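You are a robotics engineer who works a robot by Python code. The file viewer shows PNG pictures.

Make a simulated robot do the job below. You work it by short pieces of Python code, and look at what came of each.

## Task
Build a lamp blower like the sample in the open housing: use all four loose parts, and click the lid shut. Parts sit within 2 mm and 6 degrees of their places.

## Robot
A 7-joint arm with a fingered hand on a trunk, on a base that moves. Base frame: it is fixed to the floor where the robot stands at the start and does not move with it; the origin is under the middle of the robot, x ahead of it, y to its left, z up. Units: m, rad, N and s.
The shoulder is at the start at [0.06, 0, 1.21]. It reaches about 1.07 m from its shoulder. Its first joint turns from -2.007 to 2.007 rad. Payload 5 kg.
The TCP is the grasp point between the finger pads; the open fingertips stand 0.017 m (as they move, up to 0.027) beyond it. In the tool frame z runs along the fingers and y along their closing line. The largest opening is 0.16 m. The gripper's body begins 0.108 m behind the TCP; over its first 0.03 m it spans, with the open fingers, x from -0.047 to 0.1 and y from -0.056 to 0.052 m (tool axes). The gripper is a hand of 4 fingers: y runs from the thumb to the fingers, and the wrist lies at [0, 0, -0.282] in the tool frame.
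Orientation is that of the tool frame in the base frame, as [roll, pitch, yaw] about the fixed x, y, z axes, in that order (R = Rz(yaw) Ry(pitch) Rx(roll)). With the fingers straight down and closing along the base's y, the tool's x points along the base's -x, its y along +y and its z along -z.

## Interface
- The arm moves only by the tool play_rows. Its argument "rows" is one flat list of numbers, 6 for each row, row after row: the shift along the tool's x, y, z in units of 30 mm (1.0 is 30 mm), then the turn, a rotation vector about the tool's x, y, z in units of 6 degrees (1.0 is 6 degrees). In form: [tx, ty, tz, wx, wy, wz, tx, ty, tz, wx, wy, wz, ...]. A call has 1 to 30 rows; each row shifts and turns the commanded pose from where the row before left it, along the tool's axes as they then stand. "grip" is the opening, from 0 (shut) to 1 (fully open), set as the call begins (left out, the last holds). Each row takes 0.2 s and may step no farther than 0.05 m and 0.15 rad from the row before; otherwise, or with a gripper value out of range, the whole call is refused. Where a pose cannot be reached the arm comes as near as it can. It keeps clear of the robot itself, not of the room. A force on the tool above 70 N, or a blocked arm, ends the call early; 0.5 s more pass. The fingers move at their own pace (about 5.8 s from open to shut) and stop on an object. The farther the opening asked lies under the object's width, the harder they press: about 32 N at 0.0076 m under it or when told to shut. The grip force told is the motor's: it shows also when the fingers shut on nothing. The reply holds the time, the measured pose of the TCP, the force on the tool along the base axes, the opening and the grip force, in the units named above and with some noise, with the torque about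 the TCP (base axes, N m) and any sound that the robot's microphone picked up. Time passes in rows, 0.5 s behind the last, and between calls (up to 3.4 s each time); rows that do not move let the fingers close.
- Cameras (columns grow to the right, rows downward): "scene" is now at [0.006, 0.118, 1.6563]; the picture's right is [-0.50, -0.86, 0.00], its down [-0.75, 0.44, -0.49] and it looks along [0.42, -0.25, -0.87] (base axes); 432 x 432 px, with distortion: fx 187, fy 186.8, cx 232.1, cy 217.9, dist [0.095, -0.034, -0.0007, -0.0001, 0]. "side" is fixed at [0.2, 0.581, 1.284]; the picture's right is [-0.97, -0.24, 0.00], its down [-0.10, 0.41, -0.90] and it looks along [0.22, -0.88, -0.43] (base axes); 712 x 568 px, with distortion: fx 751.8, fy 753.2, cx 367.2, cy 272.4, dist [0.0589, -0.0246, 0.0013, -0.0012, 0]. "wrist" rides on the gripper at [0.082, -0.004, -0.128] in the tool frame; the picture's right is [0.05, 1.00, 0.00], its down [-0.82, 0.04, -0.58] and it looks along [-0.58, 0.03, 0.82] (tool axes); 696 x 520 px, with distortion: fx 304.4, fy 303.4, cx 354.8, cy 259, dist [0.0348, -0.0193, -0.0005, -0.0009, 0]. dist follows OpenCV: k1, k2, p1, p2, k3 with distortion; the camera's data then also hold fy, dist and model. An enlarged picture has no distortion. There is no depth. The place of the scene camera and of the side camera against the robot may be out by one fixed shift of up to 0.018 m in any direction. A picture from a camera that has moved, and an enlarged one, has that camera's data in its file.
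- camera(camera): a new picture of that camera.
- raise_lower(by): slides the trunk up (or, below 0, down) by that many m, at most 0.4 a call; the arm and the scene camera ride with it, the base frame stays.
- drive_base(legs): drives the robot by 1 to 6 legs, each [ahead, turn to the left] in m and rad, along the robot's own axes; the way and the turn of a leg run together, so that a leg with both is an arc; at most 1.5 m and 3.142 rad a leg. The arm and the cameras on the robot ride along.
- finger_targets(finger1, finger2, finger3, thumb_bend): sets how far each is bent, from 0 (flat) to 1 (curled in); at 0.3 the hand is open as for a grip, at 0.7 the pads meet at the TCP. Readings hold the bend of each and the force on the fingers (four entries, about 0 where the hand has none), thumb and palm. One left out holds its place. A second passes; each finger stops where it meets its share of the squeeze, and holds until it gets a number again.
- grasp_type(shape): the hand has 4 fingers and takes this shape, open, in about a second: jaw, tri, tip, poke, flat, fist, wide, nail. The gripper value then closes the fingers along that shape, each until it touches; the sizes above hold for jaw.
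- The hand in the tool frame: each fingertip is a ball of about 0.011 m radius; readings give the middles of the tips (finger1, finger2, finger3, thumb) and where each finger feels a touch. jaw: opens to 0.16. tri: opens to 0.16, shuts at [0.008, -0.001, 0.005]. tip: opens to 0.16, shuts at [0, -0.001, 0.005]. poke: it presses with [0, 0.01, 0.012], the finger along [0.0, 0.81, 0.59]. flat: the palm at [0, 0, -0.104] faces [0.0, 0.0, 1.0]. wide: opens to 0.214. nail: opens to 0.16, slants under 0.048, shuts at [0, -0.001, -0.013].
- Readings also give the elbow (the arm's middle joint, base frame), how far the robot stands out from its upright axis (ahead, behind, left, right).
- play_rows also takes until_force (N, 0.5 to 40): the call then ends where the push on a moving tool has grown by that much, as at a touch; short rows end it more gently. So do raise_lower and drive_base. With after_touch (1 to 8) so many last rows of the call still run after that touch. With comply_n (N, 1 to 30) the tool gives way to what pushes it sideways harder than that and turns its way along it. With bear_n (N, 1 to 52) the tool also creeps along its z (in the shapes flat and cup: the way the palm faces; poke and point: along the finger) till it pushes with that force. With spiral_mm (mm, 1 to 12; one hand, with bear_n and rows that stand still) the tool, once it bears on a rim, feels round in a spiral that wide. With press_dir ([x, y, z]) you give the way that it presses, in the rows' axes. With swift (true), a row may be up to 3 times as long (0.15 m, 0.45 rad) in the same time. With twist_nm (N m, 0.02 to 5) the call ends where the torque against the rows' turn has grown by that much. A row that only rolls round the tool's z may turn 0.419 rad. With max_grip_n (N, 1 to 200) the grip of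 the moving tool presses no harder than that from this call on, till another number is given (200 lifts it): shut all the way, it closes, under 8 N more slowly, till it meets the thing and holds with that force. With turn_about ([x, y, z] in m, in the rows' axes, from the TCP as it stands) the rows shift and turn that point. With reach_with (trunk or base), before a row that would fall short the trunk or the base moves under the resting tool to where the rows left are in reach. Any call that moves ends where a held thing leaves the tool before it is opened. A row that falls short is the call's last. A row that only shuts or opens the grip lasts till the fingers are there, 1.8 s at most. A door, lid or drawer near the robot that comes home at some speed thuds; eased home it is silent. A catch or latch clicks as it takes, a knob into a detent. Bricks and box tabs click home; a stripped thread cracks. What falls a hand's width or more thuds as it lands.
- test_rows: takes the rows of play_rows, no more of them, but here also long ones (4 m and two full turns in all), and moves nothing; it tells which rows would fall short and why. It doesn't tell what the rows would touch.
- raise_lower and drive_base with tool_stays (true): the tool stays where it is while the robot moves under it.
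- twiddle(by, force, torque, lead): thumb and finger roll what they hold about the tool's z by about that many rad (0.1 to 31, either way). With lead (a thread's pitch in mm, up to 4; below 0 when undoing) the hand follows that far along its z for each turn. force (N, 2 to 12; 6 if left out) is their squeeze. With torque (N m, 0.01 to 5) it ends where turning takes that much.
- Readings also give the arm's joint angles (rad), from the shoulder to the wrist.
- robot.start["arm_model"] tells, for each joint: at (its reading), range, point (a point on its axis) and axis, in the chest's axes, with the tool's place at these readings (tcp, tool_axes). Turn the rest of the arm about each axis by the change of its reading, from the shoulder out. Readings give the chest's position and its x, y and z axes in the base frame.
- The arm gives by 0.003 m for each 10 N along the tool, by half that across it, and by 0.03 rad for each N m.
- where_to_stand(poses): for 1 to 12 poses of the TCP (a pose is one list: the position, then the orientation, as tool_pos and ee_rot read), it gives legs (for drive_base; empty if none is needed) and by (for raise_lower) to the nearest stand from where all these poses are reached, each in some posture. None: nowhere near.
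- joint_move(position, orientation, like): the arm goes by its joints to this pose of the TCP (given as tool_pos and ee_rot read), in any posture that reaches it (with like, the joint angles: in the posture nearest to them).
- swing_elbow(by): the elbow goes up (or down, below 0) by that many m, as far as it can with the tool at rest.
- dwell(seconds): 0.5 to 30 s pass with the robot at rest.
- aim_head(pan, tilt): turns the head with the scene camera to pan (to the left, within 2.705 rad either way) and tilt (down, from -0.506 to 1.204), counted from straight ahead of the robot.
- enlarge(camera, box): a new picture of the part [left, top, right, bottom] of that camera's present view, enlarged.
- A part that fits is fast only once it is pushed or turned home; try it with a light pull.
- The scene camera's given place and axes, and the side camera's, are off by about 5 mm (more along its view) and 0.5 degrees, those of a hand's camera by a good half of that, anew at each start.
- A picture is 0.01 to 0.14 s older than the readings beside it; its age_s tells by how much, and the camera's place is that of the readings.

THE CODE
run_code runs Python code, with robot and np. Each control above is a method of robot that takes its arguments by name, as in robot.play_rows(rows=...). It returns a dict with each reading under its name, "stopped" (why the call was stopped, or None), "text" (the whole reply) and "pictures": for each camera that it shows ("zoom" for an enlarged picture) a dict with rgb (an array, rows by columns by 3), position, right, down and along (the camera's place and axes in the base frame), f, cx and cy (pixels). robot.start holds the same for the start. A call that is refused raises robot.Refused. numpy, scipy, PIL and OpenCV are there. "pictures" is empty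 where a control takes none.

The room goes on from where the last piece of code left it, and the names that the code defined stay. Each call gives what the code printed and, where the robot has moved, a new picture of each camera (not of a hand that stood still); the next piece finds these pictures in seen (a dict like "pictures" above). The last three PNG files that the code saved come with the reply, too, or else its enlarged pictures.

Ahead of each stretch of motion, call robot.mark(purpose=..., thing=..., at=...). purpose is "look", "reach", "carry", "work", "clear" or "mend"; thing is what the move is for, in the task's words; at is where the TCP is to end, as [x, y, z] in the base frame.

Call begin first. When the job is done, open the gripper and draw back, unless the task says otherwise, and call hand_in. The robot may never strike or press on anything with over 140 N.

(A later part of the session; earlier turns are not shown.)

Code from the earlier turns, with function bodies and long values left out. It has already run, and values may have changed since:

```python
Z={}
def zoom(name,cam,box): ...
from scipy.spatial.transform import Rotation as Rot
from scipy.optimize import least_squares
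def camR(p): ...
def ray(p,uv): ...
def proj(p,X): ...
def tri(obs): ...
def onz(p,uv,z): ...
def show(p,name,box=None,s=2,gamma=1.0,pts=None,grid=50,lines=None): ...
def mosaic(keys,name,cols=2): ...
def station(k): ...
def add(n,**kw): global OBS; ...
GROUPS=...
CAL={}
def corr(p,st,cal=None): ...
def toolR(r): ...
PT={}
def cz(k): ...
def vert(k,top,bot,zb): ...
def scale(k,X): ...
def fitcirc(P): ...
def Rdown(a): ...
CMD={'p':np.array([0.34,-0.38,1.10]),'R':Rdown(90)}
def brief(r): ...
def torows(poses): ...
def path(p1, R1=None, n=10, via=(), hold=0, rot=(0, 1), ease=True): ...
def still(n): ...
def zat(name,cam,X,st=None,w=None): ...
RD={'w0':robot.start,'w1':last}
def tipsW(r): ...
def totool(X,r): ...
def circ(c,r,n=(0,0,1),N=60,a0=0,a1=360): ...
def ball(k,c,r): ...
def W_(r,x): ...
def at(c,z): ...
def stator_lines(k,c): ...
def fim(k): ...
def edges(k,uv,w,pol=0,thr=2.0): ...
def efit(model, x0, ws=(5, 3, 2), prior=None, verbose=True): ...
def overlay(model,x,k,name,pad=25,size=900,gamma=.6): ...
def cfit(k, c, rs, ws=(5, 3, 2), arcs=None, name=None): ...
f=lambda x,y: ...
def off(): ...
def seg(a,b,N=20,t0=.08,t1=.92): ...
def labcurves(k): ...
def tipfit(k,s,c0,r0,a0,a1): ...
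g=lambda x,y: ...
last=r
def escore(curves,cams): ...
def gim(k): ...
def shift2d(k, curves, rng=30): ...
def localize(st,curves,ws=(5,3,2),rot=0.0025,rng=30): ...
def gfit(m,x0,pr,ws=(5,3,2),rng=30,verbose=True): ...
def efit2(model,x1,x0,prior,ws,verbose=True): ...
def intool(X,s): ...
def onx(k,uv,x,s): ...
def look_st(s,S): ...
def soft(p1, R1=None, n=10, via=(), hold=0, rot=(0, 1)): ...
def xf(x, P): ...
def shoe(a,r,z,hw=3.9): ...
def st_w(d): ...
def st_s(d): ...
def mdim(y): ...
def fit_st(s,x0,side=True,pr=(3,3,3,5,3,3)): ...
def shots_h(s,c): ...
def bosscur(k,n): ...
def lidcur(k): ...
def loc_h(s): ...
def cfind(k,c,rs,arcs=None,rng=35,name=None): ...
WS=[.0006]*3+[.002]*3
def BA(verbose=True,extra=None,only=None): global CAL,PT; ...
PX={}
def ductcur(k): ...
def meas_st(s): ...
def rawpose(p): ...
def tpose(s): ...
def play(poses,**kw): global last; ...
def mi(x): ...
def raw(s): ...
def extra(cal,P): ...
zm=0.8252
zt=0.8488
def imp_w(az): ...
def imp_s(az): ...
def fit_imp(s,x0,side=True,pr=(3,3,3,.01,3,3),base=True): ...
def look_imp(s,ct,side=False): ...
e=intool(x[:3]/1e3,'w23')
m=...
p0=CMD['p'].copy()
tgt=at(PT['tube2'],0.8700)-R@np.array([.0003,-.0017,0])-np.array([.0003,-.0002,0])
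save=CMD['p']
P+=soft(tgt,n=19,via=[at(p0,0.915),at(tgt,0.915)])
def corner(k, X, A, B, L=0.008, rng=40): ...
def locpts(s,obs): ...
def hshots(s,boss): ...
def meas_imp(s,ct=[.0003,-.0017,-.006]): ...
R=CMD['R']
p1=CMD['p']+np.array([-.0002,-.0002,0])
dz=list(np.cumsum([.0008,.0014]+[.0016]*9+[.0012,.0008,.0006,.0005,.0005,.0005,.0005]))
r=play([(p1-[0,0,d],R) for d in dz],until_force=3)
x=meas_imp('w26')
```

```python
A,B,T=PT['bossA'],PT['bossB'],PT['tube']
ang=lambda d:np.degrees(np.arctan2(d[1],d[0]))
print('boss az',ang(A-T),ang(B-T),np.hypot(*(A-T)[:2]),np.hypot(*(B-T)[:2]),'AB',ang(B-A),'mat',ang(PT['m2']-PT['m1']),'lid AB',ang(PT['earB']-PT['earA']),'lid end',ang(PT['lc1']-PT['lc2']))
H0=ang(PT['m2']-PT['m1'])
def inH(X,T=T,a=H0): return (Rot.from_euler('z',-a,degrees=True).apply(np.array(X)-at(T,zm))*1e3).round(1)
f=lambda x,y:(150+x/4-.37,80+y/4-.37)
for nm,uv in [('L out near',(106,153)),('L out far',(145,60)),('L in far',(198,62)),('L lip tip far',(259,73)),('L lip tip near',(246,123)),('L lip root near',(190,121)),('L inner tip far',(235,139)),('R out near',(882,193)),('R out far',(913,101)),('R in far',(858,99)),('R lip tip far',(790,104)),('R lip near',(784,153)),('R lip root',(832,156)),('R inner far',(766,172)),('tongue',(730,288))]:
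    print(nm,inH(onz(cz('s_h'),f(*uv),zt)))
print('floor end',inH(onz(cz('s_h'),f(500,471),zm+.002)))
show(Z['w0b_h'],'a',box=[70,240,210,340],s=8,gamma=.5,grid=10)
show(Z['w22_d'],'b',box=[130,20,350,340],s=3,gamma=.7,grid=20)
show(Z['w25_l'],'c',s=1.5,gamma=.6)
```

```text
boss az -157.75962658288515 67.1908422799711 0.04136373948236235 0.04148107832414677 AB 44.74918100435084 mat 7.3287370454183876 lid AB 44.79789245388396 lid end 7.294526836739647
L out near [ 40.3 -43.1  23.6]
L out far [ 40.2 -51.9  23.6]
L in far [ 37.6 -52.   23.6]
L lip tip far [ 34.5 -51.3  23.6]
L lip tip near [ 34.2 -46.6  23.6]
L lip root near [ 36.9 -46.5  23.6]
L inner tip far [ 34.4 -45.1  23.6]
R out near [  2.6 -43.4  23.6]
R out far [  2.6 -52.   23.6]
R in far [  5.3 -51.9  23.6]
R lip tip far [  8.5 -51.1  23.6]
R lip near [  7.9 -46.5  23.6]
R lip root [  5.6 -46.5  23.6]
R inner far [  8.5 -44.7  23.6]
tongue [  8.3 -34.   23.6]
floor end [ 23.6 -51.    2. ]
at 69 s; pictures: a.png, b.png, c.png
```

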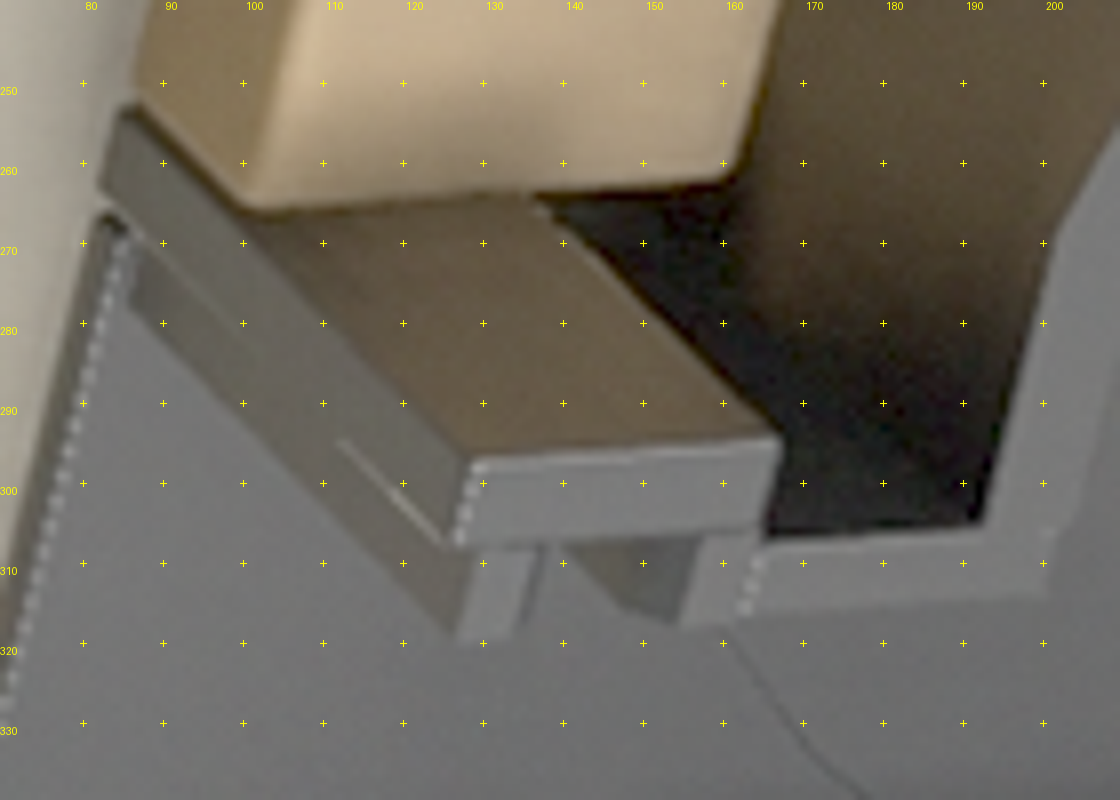

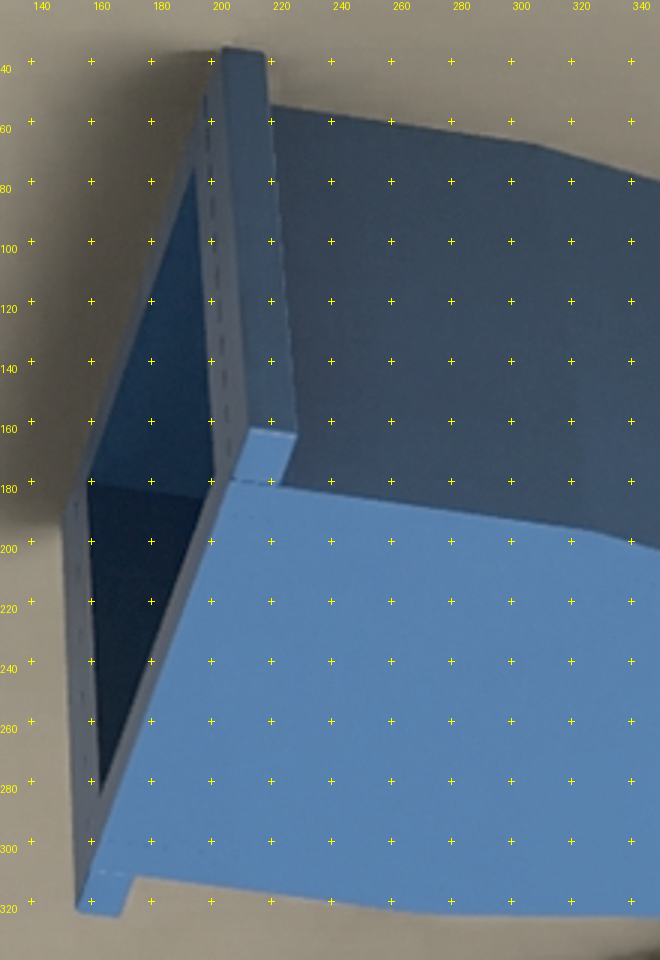

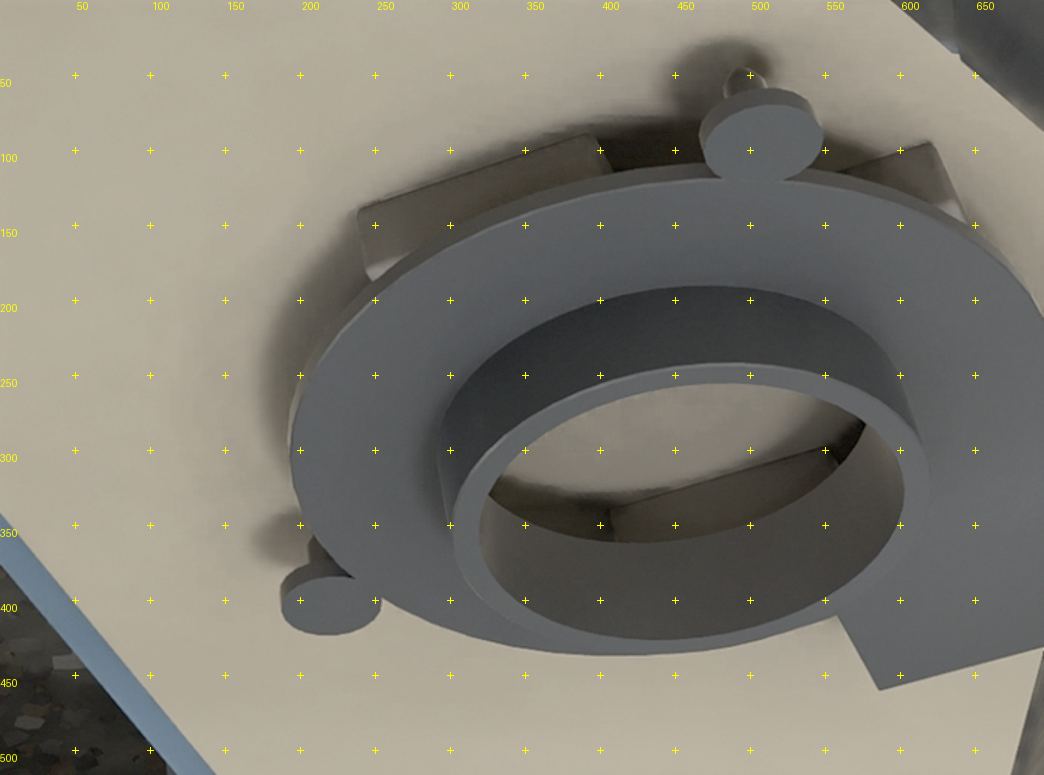

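```python
# duct frame: origin at the middle of the flange face's top edge, x across, -y toward the nozzle
def dpts(d):
    hw,ft,bw,kl,nw,L,h=d
    return {n:np.array(v)/1e3 for sg,c in((1,'p'),(-1,'m')) for n,v in {'f'+c:(sg*hw,0,0),'g'+c:(sg*hw,-ft,0),'r'+c:(sg*bw,-ft,0),'k'+c:(sg*bw,-kl,0),'n'+c:(sg*nw,-L,0),'F'+c:(sg*hw,0,-h),'G'+c:(sg*hw,-ft,-h),'N'+c:(sg*nw,-L,-h),'K'+c:(sg*bw,-kl,-h),'R'+c:(sg*bw,-ft,-h)}.items()}
def dedges(k,x,d,E): D=dpts(d); return [(k,xf(x,seg(D[e[:2]],D[e[2:]],N=8 if e[0]+e[2] in('fg','gr') else 20))) for e in E.split()]
TOP='fpfm fpgp fmgm gprp gmrm rpkp rmkm kpnp kmnm npnm'
def md(y):
    x=list(y[:4])+[0,0]; d=y[4:]
    return dedges('s_d',x,d,TOP+' FpFm fmFm npNp KpNp')+dedges('w22_d',x,d,TOP+' KpNp npNp fmFm')+dedges('w1_d',x,d,'fpfm rmkm kmnm npnm NpNm KpNp kpnp')
y=efit(md,[415.8,12.6,846.3,58.4,15.45,2,12.7,15.3,8,39.1,21.1],ws=(5,3,2)); DD=y[4:]; D0=list(y[:4])+[0,0]
R=Rdown(D0[3]-180); p0=CMD['p'].copy(); G=xf(D0,[0,-.0133,0]); print(G)
tgt=at(G,0.860)+0.0022*R[:,1]
P=still(2)+soft(tgt,R,n=22,via=[at(p0,0.90),at(tgt,0.895)],rot=(.2,.97))
rows=np.array(torows(P)).reshape(-1,6); print('max turn',np.abs(rows[:,5]).max()*6); print(robot.test_rows(rows=torows(P))['text'])
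```

```text
[415.84  12.33 846.38  58.17  15.54   1.73  12.56  14.74   8.05  38.93  21.67] n/med [(20, 0.18), (8, 0.49), (8, 0.04), (8, 1.03), (8, 1.07), (20, 0.19), (20, 0.1), (20, 0.12), (20, 0.34), (20, 0.78), (20, 0.14), (20, 0.35), (20, 0.47), (20, 0.04), (2, 1.82), (8, 0.92), (8, 0.05), (8, 1.19), (8, 0.07), (20, 0.1), (20, 0.06), (20, 0.39), (20, 0.33), (20, 0.97), (20, 0.35), (20, 0.79), (20, 1.68), (20, 0.14), (20, 0.09), (20, 0.17), (20, 0.07), (20, 0.05), (20, 0.93), (20, 0.32)]
[0.4271 0.0053 0.8464]
max turn 10.044492528684646
every row is in reach
fingertips at the last pose, as now bent (base frame): [[0.399, -0.098, 0.859], [0.415, -0.016, 0.872], [0.348, -0.066, 0.859], [0.44, 0.025, 0.874]]
at 69 s; pictures: scene, wrist, side
```

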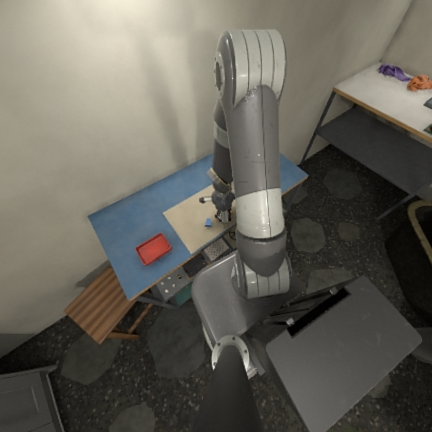

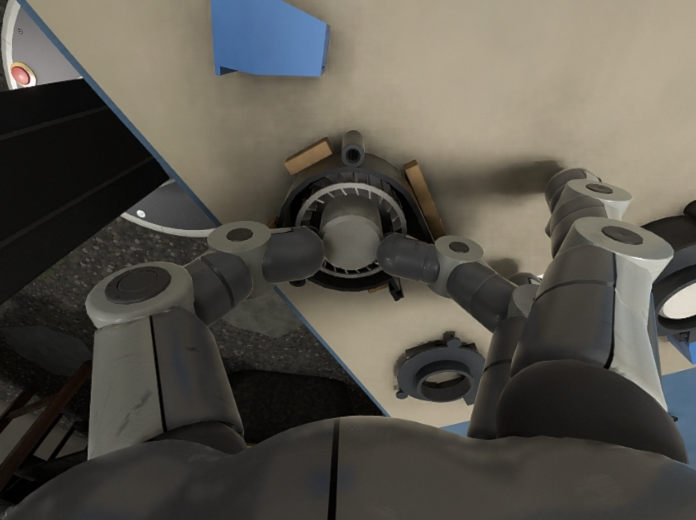

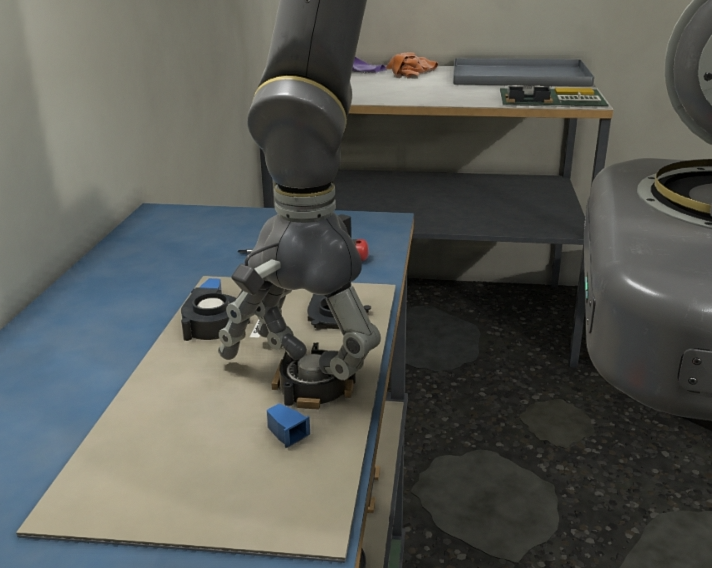

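```python
robot.mark(purpose='clear',thing='impeller (loose part)',at=(p0+[0,0,.02]).tolist())
r=play(still(2),grip=0.2)
robot.mark(purpose='reach',thing='blue duct (loose part)',at=at(tgt,0.842).tolist())
r=play(path(tgt,R,n=23,via=[at(p0,0.90),at(tgt,0.895)],rot=(.2,1))); print(r['bend'],r['joint angles'],r['elbow'])
s='w27'; RD[s]=last; CAL[s]=np.zeros(6)
zat(s+'_d','wrist',xf(D0,[0,-.02,-.005]),s,w=150); zat('s27_h','side',PT['tube']); zat('s27_d','side',G)
mosaic([s+'_d','s27_d','s27_h'],'a')
```

```text
t 71.0 stopped None pos [0.4328, -0.0856, 0.8503] az -22.85 z [-0.0002  0.0012 -1.    ] F [-0.8, 0.1, 0.4] T [0.01, -0.01, 0.04] gap 0.0314 ff 0.1 [0.1, 0.0, 0.1, 0.0, 0.0, 0.0]
t 76.0 stopped None pos [0.4266, 0.0028, 0.8599] az -121.80 z [-0.0035 -0.0056 -1.    ] F [0.4, -0.6, -0.1] T [0.01, 0.04, -0.03] gap 0.0314 ff 0.0 [0.0, 0.0, 0.0, 0.0, 0.1, 0.0]
[0.02, 0.67, 0.02, 0.52] [-0.183, 0.567, -0.18, 2.353, 0.309, 0.288, 1.716] [0.298, 0.0371, 1.5117]
at 76 s; pictures: scene, wrist, side, a.png
```

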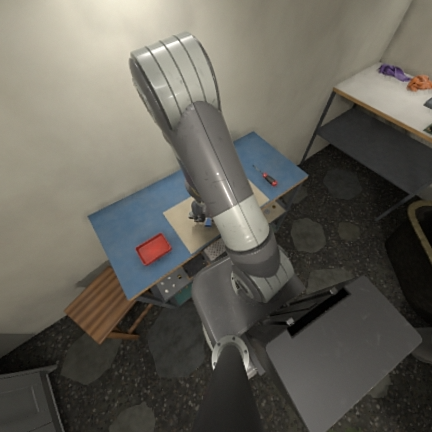

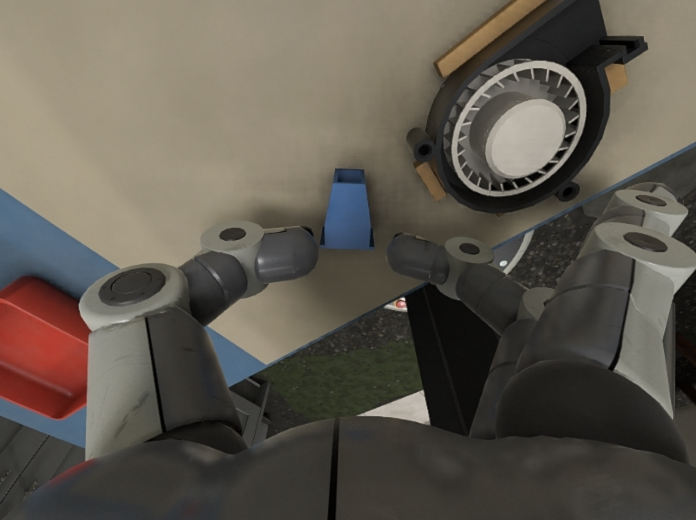

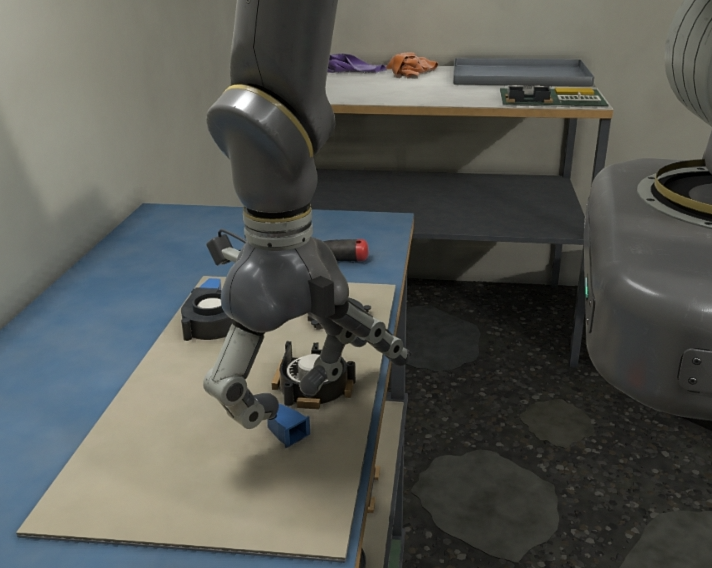

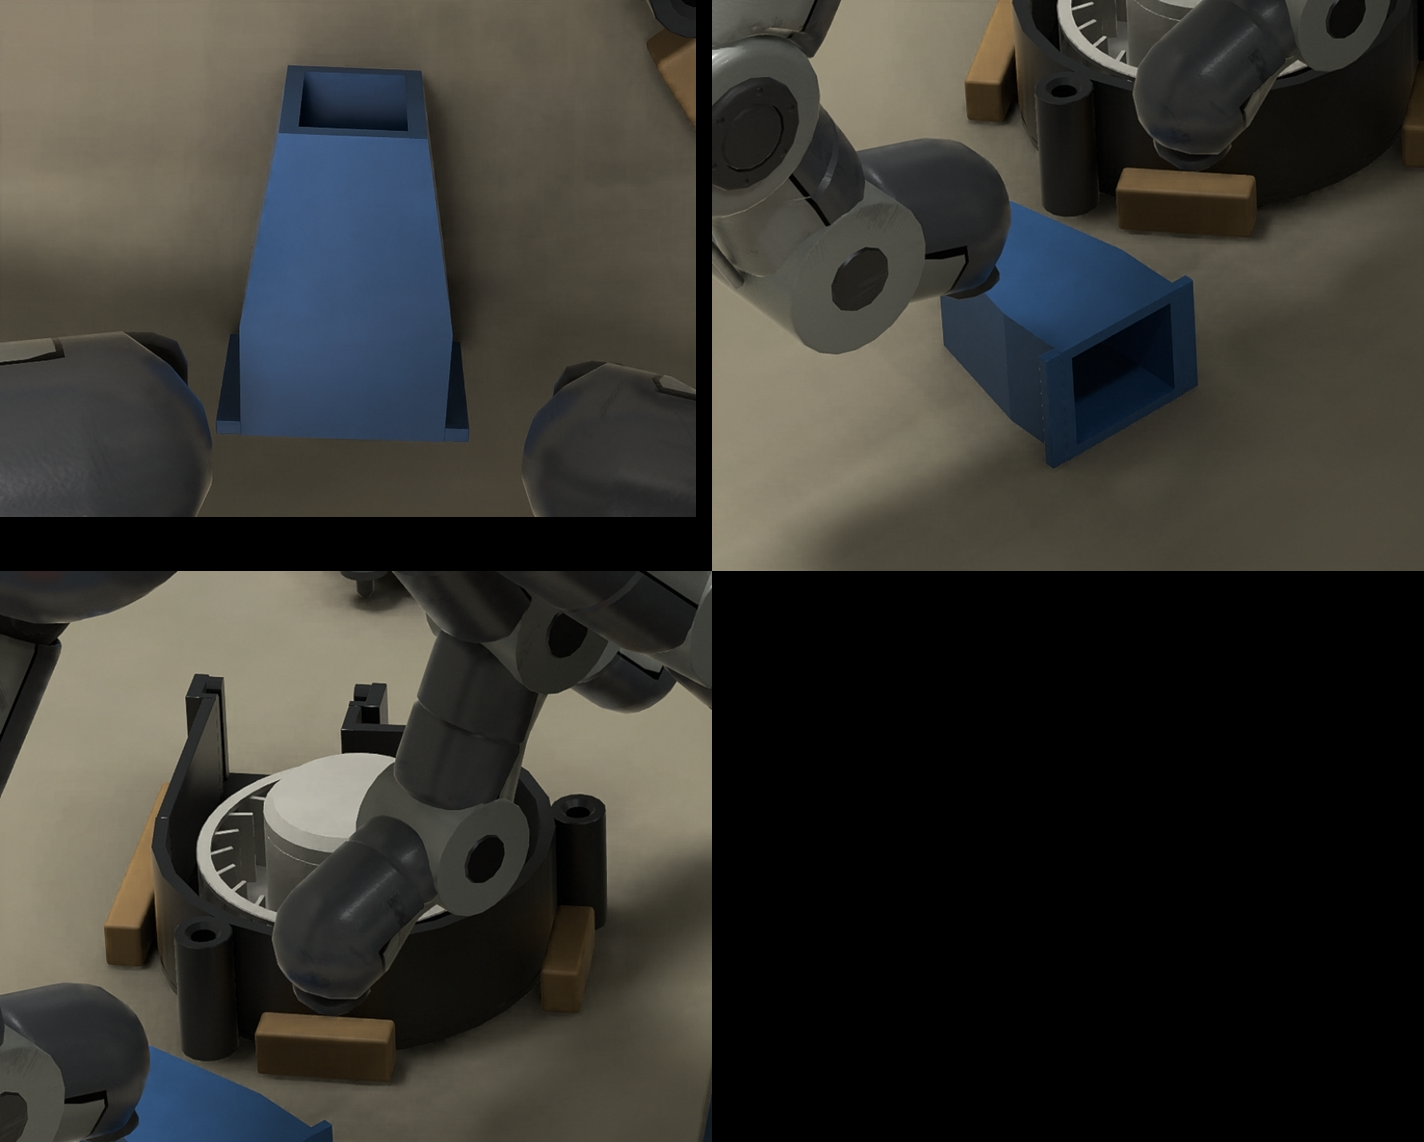

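```python
s='w27'
def fromH(P,T=None,a=None): 
    return Rot.from_euler('z',H0 if a is None else a,degrees=True).apply(np.array(P)/1e3)+at(PT['tube'] if T is None else T,zm)
zat(s+'_sl','wrist',fromH([6,-47,20]),s); zat(s+'_bA','wrist',PT['bossA'],s); zat(s+'_bB','wrist',PT['bossB'],s); zat(s+'_i','wrist',at(PT['tube'],.852),s,w=200); zat(s+'_m4','wrist',PT['m4'],s)
add('bossA3',s27_h=cfind('s27_h',PT['bossA'],[5.1,3.15],rng=8),w27_bA=cfind('w27_bA',PT['bossA'],[4.95,3.2]))
add('bossB3',s27_h=cfind('s27_h',PT['bossB2'],[5.1,3.15],rng=8),w27_bB=cfind('w27_bB',PT['bossB2'],[4.95,3.2]))
D={n:xf(D0,v) for n,v in dpts(DD).items()}
add('dn1',w27_d=corner('w27_d',D['nm'],D['np'],D['km'],rng=20),w22_d=corner('w22_d',D['nm'],D['np'],D['km'],rng=3),s_d=corner('s_d',D['nm'],D['np'],D['km'],rng=3),w1_d=corner('w1_d',D['nm'],D['np'],D['km'],rng=3))
add('dn2',w27_d=corner('w27_d',D['np'],D['nm'],D['kp'],rng=20),w22_d=corner('w22_d',D['np'],D['nm'],D['kp'],rng=3),s_d=corner('s_d',D['np'],D['nm'],D['kp'],rng=3),w1_d=corner('w1_d',D['np'],D['nm'],D['kp'],rng=3))
GROUPS[4]+=['bossA3','bossB3']
BA(True,extra,only=['bossA','bossB','bossA3','bossB3','bossB2','tube','tube2','dn1','dn2','lab3','earA','earB'])
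show(Z['w27_sl'],'a',s=1.8,gamma=.5); show(Z['w27_i'],'b',s=1.2,gamma=.8)
```

```text
[ 392.22 -101.07    5.02    3.22] n/med [(53, 0.29), (48, 0.35)]
[ 390.26 -100.34    5.02    3.25] n/med [(40, 0.57), (43, 0.19)]
[446.28 -46.38   5.15   3.13] n/med [(41, 0.4), (49, 0.28)]
[444.58 -45.54   5.17   3.25] n/med [(52, 0.35), (48, 0.27)]
he [ 1.72  1.64 -3.96 -4.38 -1.04  2.08]
f_side [-1.86]
f_scene [-0.8]
f_w [1.99]
scene [-9.34  6.49 15.26 -1.77  5.05 -3.32]
side [ 1.56  1.44 12.3   3.62 -4.34  0.79]
w0 [-0.01 -0.32  0.63 -0.27  0.61  0.04]
w1 [-0.56  0.7  -0.6   0.12 -0.36 -1.85]
w12 [-0.59  0.04  0.08 -0.2  -0.64  0.37]
w17 [ 1.12  0.61  0.22 -1.08  0.09 -0.82]
w22 [-0.36 -0.54  0.25 -0.18 -0.16  0.76]
w27 [ 0.68 -0.44 -0.73  0.03  0.16  0.23]
bossA [ 392.03 -100.11  848.97] c_a:[ 1.5 -1.3] s_h:[0.2 0.1] w0b_h:[0.1 0.3]
bossA3 [ 391.85 -100.66  849.  ] s27_h:[-0. -0.] w27_bA:[0. 0.]
bossB [446.45 -46.1  849.02] c_a:[0.7 0.2] s_h:[ 0.4 -0.3] w1_h:[ 0.3 -0.1] w17_bB:[ 0.  -0.2] w12_h:[-0.1  0.1]
bossB2 [445.8  -45.47 849.08] s22_h:[ 0.2 -0.2] w22_bB:[ 0.1 -0.3]
bossB3 [445.93 -46.05 849.02] s27_h:[ 0.3 -0.1] w27_bB:[-0.1 -0.1]
dn1 [444.41 -14.45 846.71] w17_d:[-0.1  0.2] w27_d:[-0.1 -0. ] w22_d:[ 0.3 -0.1] s_d:[-0.1  0.2] w1_d:[-0.1 -0. ]
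dn2 [452.84  -0.79 846.69] w17_d:[ 0.1 -0.1] w27_d:[ 0.2 -0. ] w22_d:[0.2 0.1] s_d:[0.2 0.3] w1_d:[-0.1 -0. ]
earA [ 412.14 -259.09  835.18] c_a:[0.1 0.2] s_l:[-0.   0.1] w_l:[ 0.3 -0.4] w1_l:[ 0.5 -0.1] w17_l:[-0.1  0.1]
earB [ 466.63 -205.02  835.14] c_a:[ 0.1 -0.3] s_l:[0.2 0.2] w_l:[ 0.1 -0.1] w17_l:[0.2 0. ]
lab3 [ 527.73 -167.74  825.43] s_s:[-1.1  0.3] w_s:[-0.3 -0.6] c_a:[1.2 0. ] w1_lab:[-0.2  0.4] w12_lab:[ 0.  -0.2]
tube [430.35 -84.42 842.93] c_a:[-0.   0.3] s_h:[ 0.5 -0.1] w0b_h:[0.4 0.2] w12_h:[ 0.2 -0.2]
tube2 [429.99 -84.26 842.83] s22_h:[-0.2  0.4] w22_bB:[-0.   0.4]
at 76 s; pictures: a.png, b.png
```

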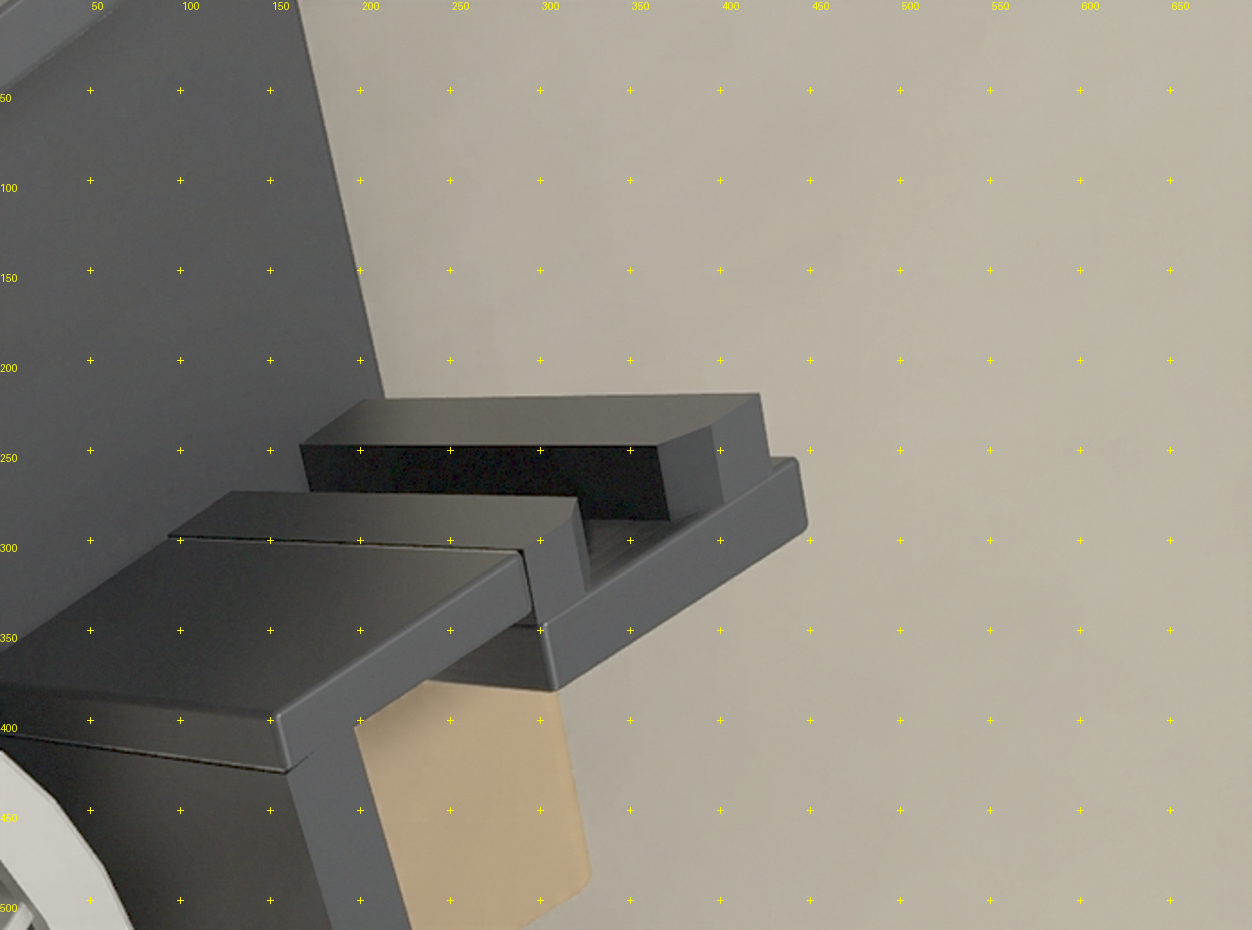

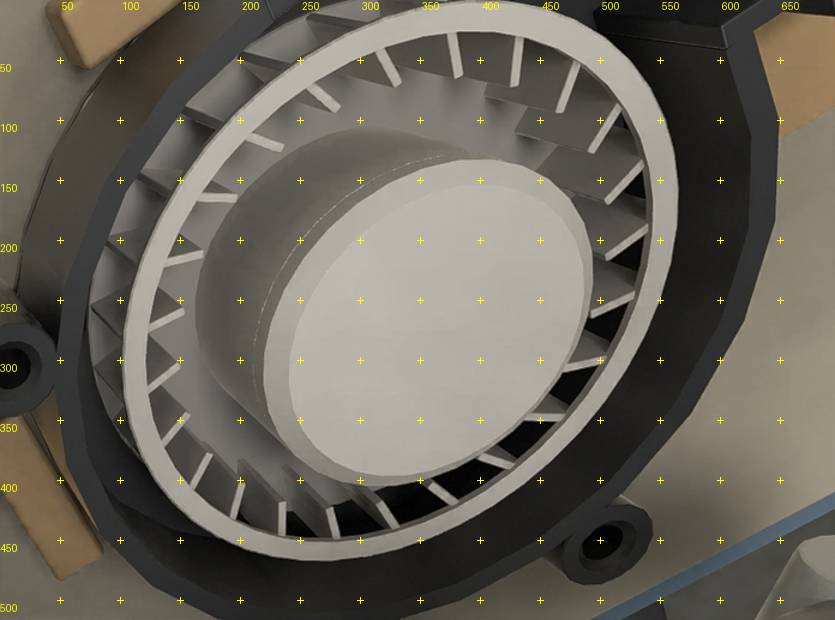

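```python
zm=0.8254; zt=0.8490
def hframe(A,B):
    a=ang(B-A)-37.5; m=(A+B)/2; r=np.linalg.norm((B-A)[:2])/2/np.sin(np.radians(67.5)); d=np.radians(a+127.5)
    return at(m-r*np.cos(np.radians(67.5))*np.array([np.cos(d),np.sin(d),0]),zm),a,r
print(hframe(PT['bossA'],PT['bossB']),PT['tube']); HT,HA,_=hframe(PT['bossA3'],PT['bossB3']); print(HT,HA)
f=lambda x,y:(x/1.8-.22,y/1.8-.22)
for nm,uv,z in [('post o far',(809,526),zt),('post i far',(797,458),zt),('post o near',(555,690),zt),('post i near',(543,626),zt),('lip far',(759,393),zt-.0003),('lip mid',(712,426),zt-.0003),('in lip top',(574,513),zt-.0003),('in lip near',(523,550),zt-.0003),('floor lip far',(364,399),zm+.002),('floor lip near',(299,445),zm+.002),('floor inlip far',(233,491),zm+.002),('floor inlip near',(167,536),zm+.002),('tongue',(277,714),zt)]:
    print(nm,inH(onz(cz('w27_sl'),f(*uv),z),HT,HA))
m=lambda x:[('w27_i',xf(x,P)) for P in [circ([0,0,0],.01446,a0=-40,a1=120),circ([0,0,-.002],.01638),circ([0,0,-.01008],.0289,a0=130,a1=310)]]+[('s27_h',xf(x,P)) for P in [circ([0,0,0],.01446,a0=-100,a1=80),circ([0,0,-.01008],.0289,a0=-30,a1=40)]]
x=gfit(m,list(at(HT,.856)*1e3)+[0,0,0],[3,3,3,.01,3,3],rng=10); print('impeller top',x[:3]-HT*1e3)
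def md(y):
    x=list(y[:4])+[0,0]; d=y[4:]
    return dedges('s_d',x,d,TOP+' FpFm fmFm npNp KpNp')+dedges('w22_d',x,d,TOP+' KpNp npNp fmFm')+dedges('w1_d',x,d,'fpfm rmkm kmnm npnm NpNm KpNp kpnp')+dedges('w27_d',x,d,TOP+' NpNm gpGp gmGm')
y=efit(md,[415.6,12.8,846.7,58.2]+list(DD),ws=(6,4,3,2)); DD=y[4:]; D0=list(y[:4])+[0,0]
G=xf(D0,[0,-.0133,0]); print(intool(G,'w27')*1e3, ang(tpose('w27')[1][:,1]))
```

```text
(array([ 0.4304, -0.0844,  0.8254]), np.float64(7.280284516722325), np.float64(0.04149324935718651)) [ 0.4303 -0.0844  0.8429]
[ 0.4302 -0.0846  0.8254] 7.774565187166495
post o far [  2.8 -51.9  23.6]
post i far [  5.4 -51.9  23.6]
post o near [  2.8 -43.1  23.6]
post i near [  5.4 -43.2  23.6]
lip far [  8.4 -51.3  23.3]
lip mid [  8.3 -49.7  23.3]
in lip top [  8.5 -45.   23.3]
in lip near [  8.4 -43.2  23.3]
floor lip far [  8.7 -50.8   2. ]
floor lip near [  8.7 -48.1   2. ]
floor inlip far [  8.7 -45.5   2. ]
floor inlip near [  8.7 -42.7   2. ]
tongue [  8.5 -34.2  23.6]
[430.3  -84.82 856.08  -0.    -0.04   0.1 ] n/med [(59, 0.14), (59, 0.19), (60, 0.19), (50, 0.22), (60, 0.13)]
impeller top [ 0.0977 -0.2631 30.6809]
[415.37  12.94 846.7   58.27  15.58   1.95  12.55  15.05   8.03  39.09  21.66] n/med [(20, 0.29), (8, 0.44), (8, 0.19), (8, 0.28), (8, 0.22), (20, 0.07), (20, 0.09), (20, 0.03), (20, 0.26), (20, 0.28), (20, 0.13), (20, 0.56), (20, 0.04), (20, 0.07), (20, 0.9), (8, 0.47), (8, 0.1), (8, 0.91), (8, 0.3), (20, 0.15), (20, 0.19), (20, 0.05), (20, 0.14), (20, 0.26), (20, 0.23), (20, 0.31), (20, 0.29), (19, 0.58), (20, 0.25), (20, 0.1), (20, 0.09), (20, 0.3), (20, 0.43), (20, 0.06), (20, 0.42), (8, 0.43), (8, 0.48), (8, 0.14), (8, 0.19), (20, 0.2), (20, 0.08), (20, 0.32), (20, 0.16), (20, 0.12), (20, 0.19), (20, 0.11), (20, 0.06)]
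[-0.7516 -3.4375 13.424 ] -121.96071323966405
at 76 s; pictures: none, as the robot has not moved
```

```python
R=CMD['R']; p0=CMD['p'].copy(); tgt=p0-0.00075*R[:,0]-0.0012*R[:,1]-np.array([0,0,.0182])
robot.mark(purpose='reach',thing='blue duct (loose part)',at=tgt.tolist())
r=play(soft(tgt,n=8,via=[at(tgt,p0[2]-.003)]),grip=0.17,until_force=4); print(r['fingertips'])
WD='fpfm kpnp kmnm npnm NpNm npNp nmNm'
def duct_w(k,x):
    D=dpts(DD); c=dedges(k,x,DD,'npnm NpNm')
    c+=[(k,xf(x,seg(D['k'+a],D['n'+a],t0=.35))) for a in 'pm']+[(k,xf(x,seg(D['fp'],D['fm'],t0=.3,t1=.7)))]
    return c
def duct_in_tool(s,x):
    t,R=tpose(s); Rd=np.array([xf(x,e)-xf(x,[0,0,0]) for e in np.eye(3)]).T
    print(s,'grip pt in tool',intool(xf(x,[0,-.0133,0]),s)*1e3,'rel rot',np.degrees(Rot.from_matrix(R.T@Rd@Rdown(180)).as_rotvec()).round(2))
def duct_guess(s,g=[0,-.0022,-.0046]):
    t,R=tpose(s); a=ang(R[:,1])+180; x=[0,0,0,a,0,0]; x[:3]=(t+R@np.array(g)-xf(x,[0,-.0133,0]))*1e3; return x
def look_duct(s):
    RD[s]=last; CAL[s]=np.zeros(6); c=W_(last,[.008,-.002,0]); zat(s+'_d','wrist',c,s,w=160); zat('s'+s[1:]+'_d','side',c)
    m=lambda x:duct_w(s+'_d',x); x=gfit(m,duct_guess(s),[3,3,3,3,3,3],ws=(6,4,2.5,2),rng=25); duct_in_tool(s,x); mosaic([s+'_d','s'+s[1:]+'_d'],'a'); return m,x
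m,x=look_duct('w28'); e=intool(xf(x,[0,-.0133,0]),'w28')
if abs(e[0])<.001 and abs(e[1]+.0022)<.0015 and abs(e[2]+.0048)<.0008:
    r=play(still(8),grip=0.0,max_grip_n=16); print(r['bend'],r['fingertips'],r.get('touch'))
    m,x=look_duct('w29')
```

```text
t 77.7 stopped None pos [0.4261, 0.005, 0.842] az -121.80 z [-0.0035 -0.0056 -1.    ] F [0.4, 0.1, 0.5] T [-0.02, 0.02, 0.03] gap 0.027 ff 0.1 [0.0, 0.1, 0.0, 0.1, 0.1, 0.0]
[[0.0301, 0.1249, -0.0156], [0.0003, 0.0234, -0.0109], [-0.0293, 0.1251, -0.0145], [0.0001, -0.0265, -0.014]]
[414.76  12.31 848.32  58.31   0.16  -0.09] n/med [(20, 0.09), (20, 0.08), (20, 0.1), (20, 0.09), (20, 0.09)]
w28 grip pt in tool [ 0.3378 -1.8313 -4.8241] rel rot [ 0.52 -0.09 -0.22]
t 80.1 stopped None pos [0.4258, 0.0039, 0.8441] az -122.03 z [-0.0042 -0.0087 -1.    ] F [-1.6, -3.8, 3.5] T [-0.22, 0.09, -0.06] gap 0.015 ff 16.1 [4.5, 13.6, 0.1, 0.0, 13.4, 0.0]
[0.08, 0.72, 0.21, 0.56] [[0.0297, 0.1171, -0.0086], [0.0003, 0.0178, -0.0115], [-0.03, 0.1022, 0.0017], [0.0003, -0.0224, -0.0127]] [[0.0287, 0.1099, -0.0047], [-0.0019, 0.0121, -0.0016], None, [-0.0018, -0.0145, -0.0016]]
[414.5   11.85 846.8   58.17  -0.03   0.01] n/med [(20, 0.07), (20, 0.06), (20, 0.1), (20, 0.09), (20, 0.08)]
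w29 grip pt in tool [ 0.3176 -2.1754 -3.5049] rel rot [ 0.61 -0.23 -0.11]
at 80 s; pictures: scene, wrist, side, a.png
```

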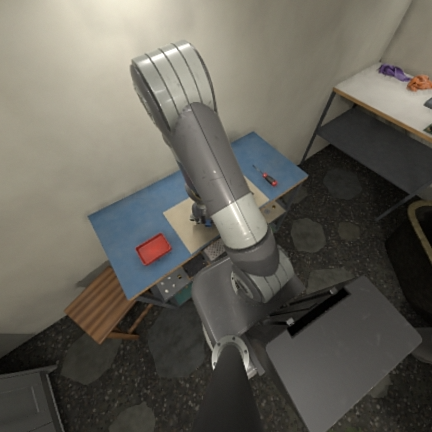

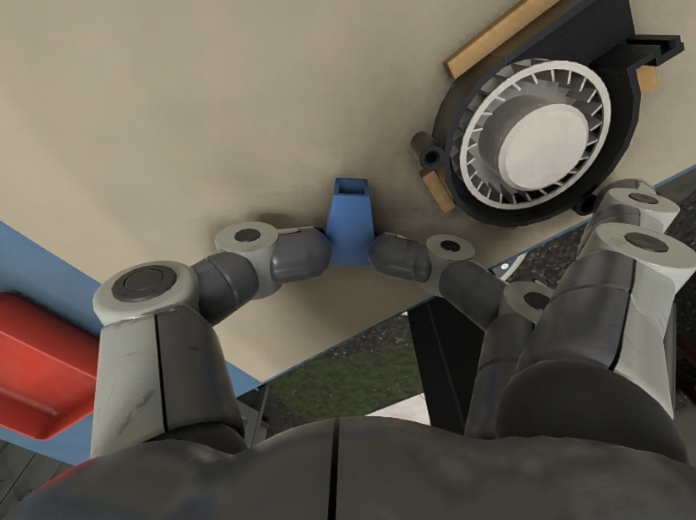

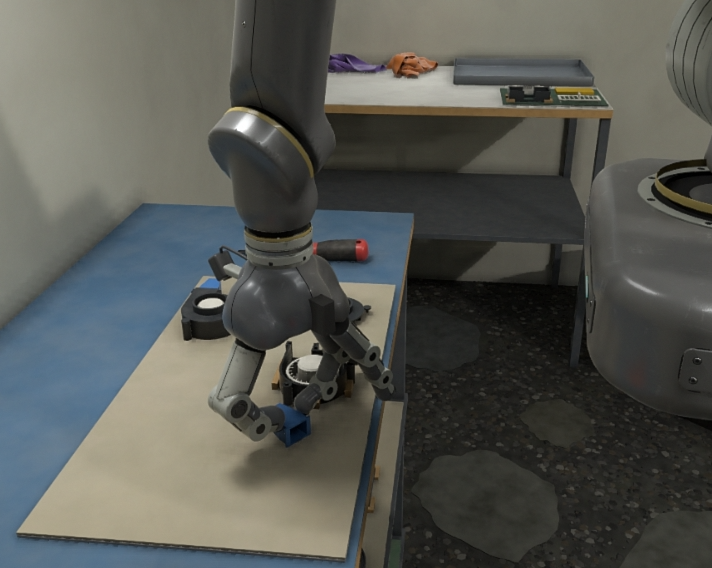

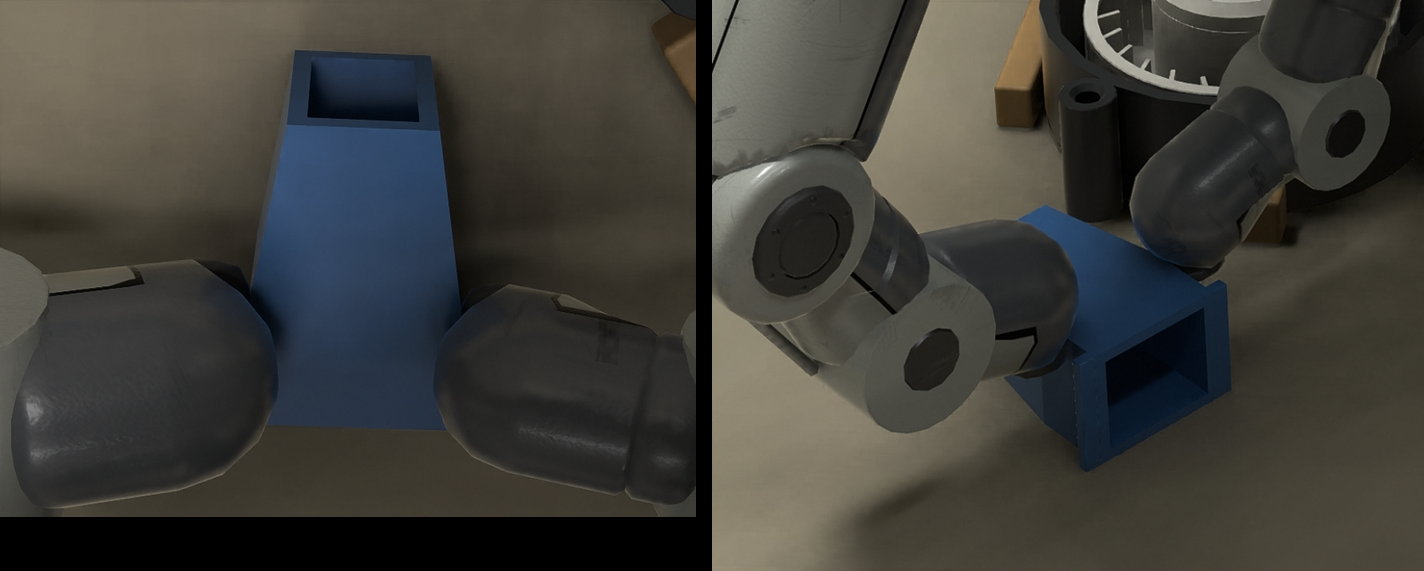

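```python
R=Rdown(HA-180); p0=CMD['p'].copy()
Gt=fromH([21.45,-59.67,0],HT,HA); tgt=at(Gt,0.8705)-R@np.array([.0003,-.0022,0])
robot.mark(purpose='carry',thing='blue duct (loose part)',at=at(tgt,0.8455).tolist())
P=[(p0+[0,0,d],CMD['R']) for d in [.002,.006]]
save=CMD['p']; CMD['p']=P[-1][0]; P+=soft(tgt,R,n=20,via=[at(p0,0.915),at(tgt,0.915)],rot=(.12,.85)); CMD['p']=save
print(np.abs(np.array(torows(P)).reshape(-1,6)[:,5]).max()*6, robot.test_rows(rows=torows(P))['text'].split('\n')[0])
r=play(P); print(r['bend'],r['fingertips'],r.get('touch'),r['joint angles'])
m,x=look_duct('w30')
```

```text
6.083112700581137 every row is in reach
t 84.6 stopped None pos [0.4575, -0.1416, 0.871] az -172.33 z [ 0.0026 -0.0077 -1.    ] F [-0.2, -0.7, 0.5] T [0.0, 0.0, -0.03] gap 0.0143 ff 16.2 [0.1, 13.4, 0.0, 0.1, 13.2, 0.1]
[0.15, 0.72, 0.27, 0.56] [[0.0301, 0.1081, -0.0015], [-0.0003, 0.017, -0.0105], [-0.0301, 0.0949, 0.0033], [0.0003, -0.0224, -0.0127]] [None, [-0.0022, 0.0112, -0.0019], None, [-0.002, -0.0143, -0.0014]] [-0.024, 0.634, -0.403, 2.199, 0.485, 0.475, 2.016]
[ 456.69 -126.53  874.9     7.96   -0.27    0.2 ] n/med [(12, 0.09), (20, 0.16), (20, 0.2), (20, 0.93), (20, 0.17)]
w30 grip pt in tool [ 0.3848 -2.3721 -3.3716] rel rot [-0.24 -0.19 -0.32]
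at 85 s; pictures: scene, wrist, side, a.png
```

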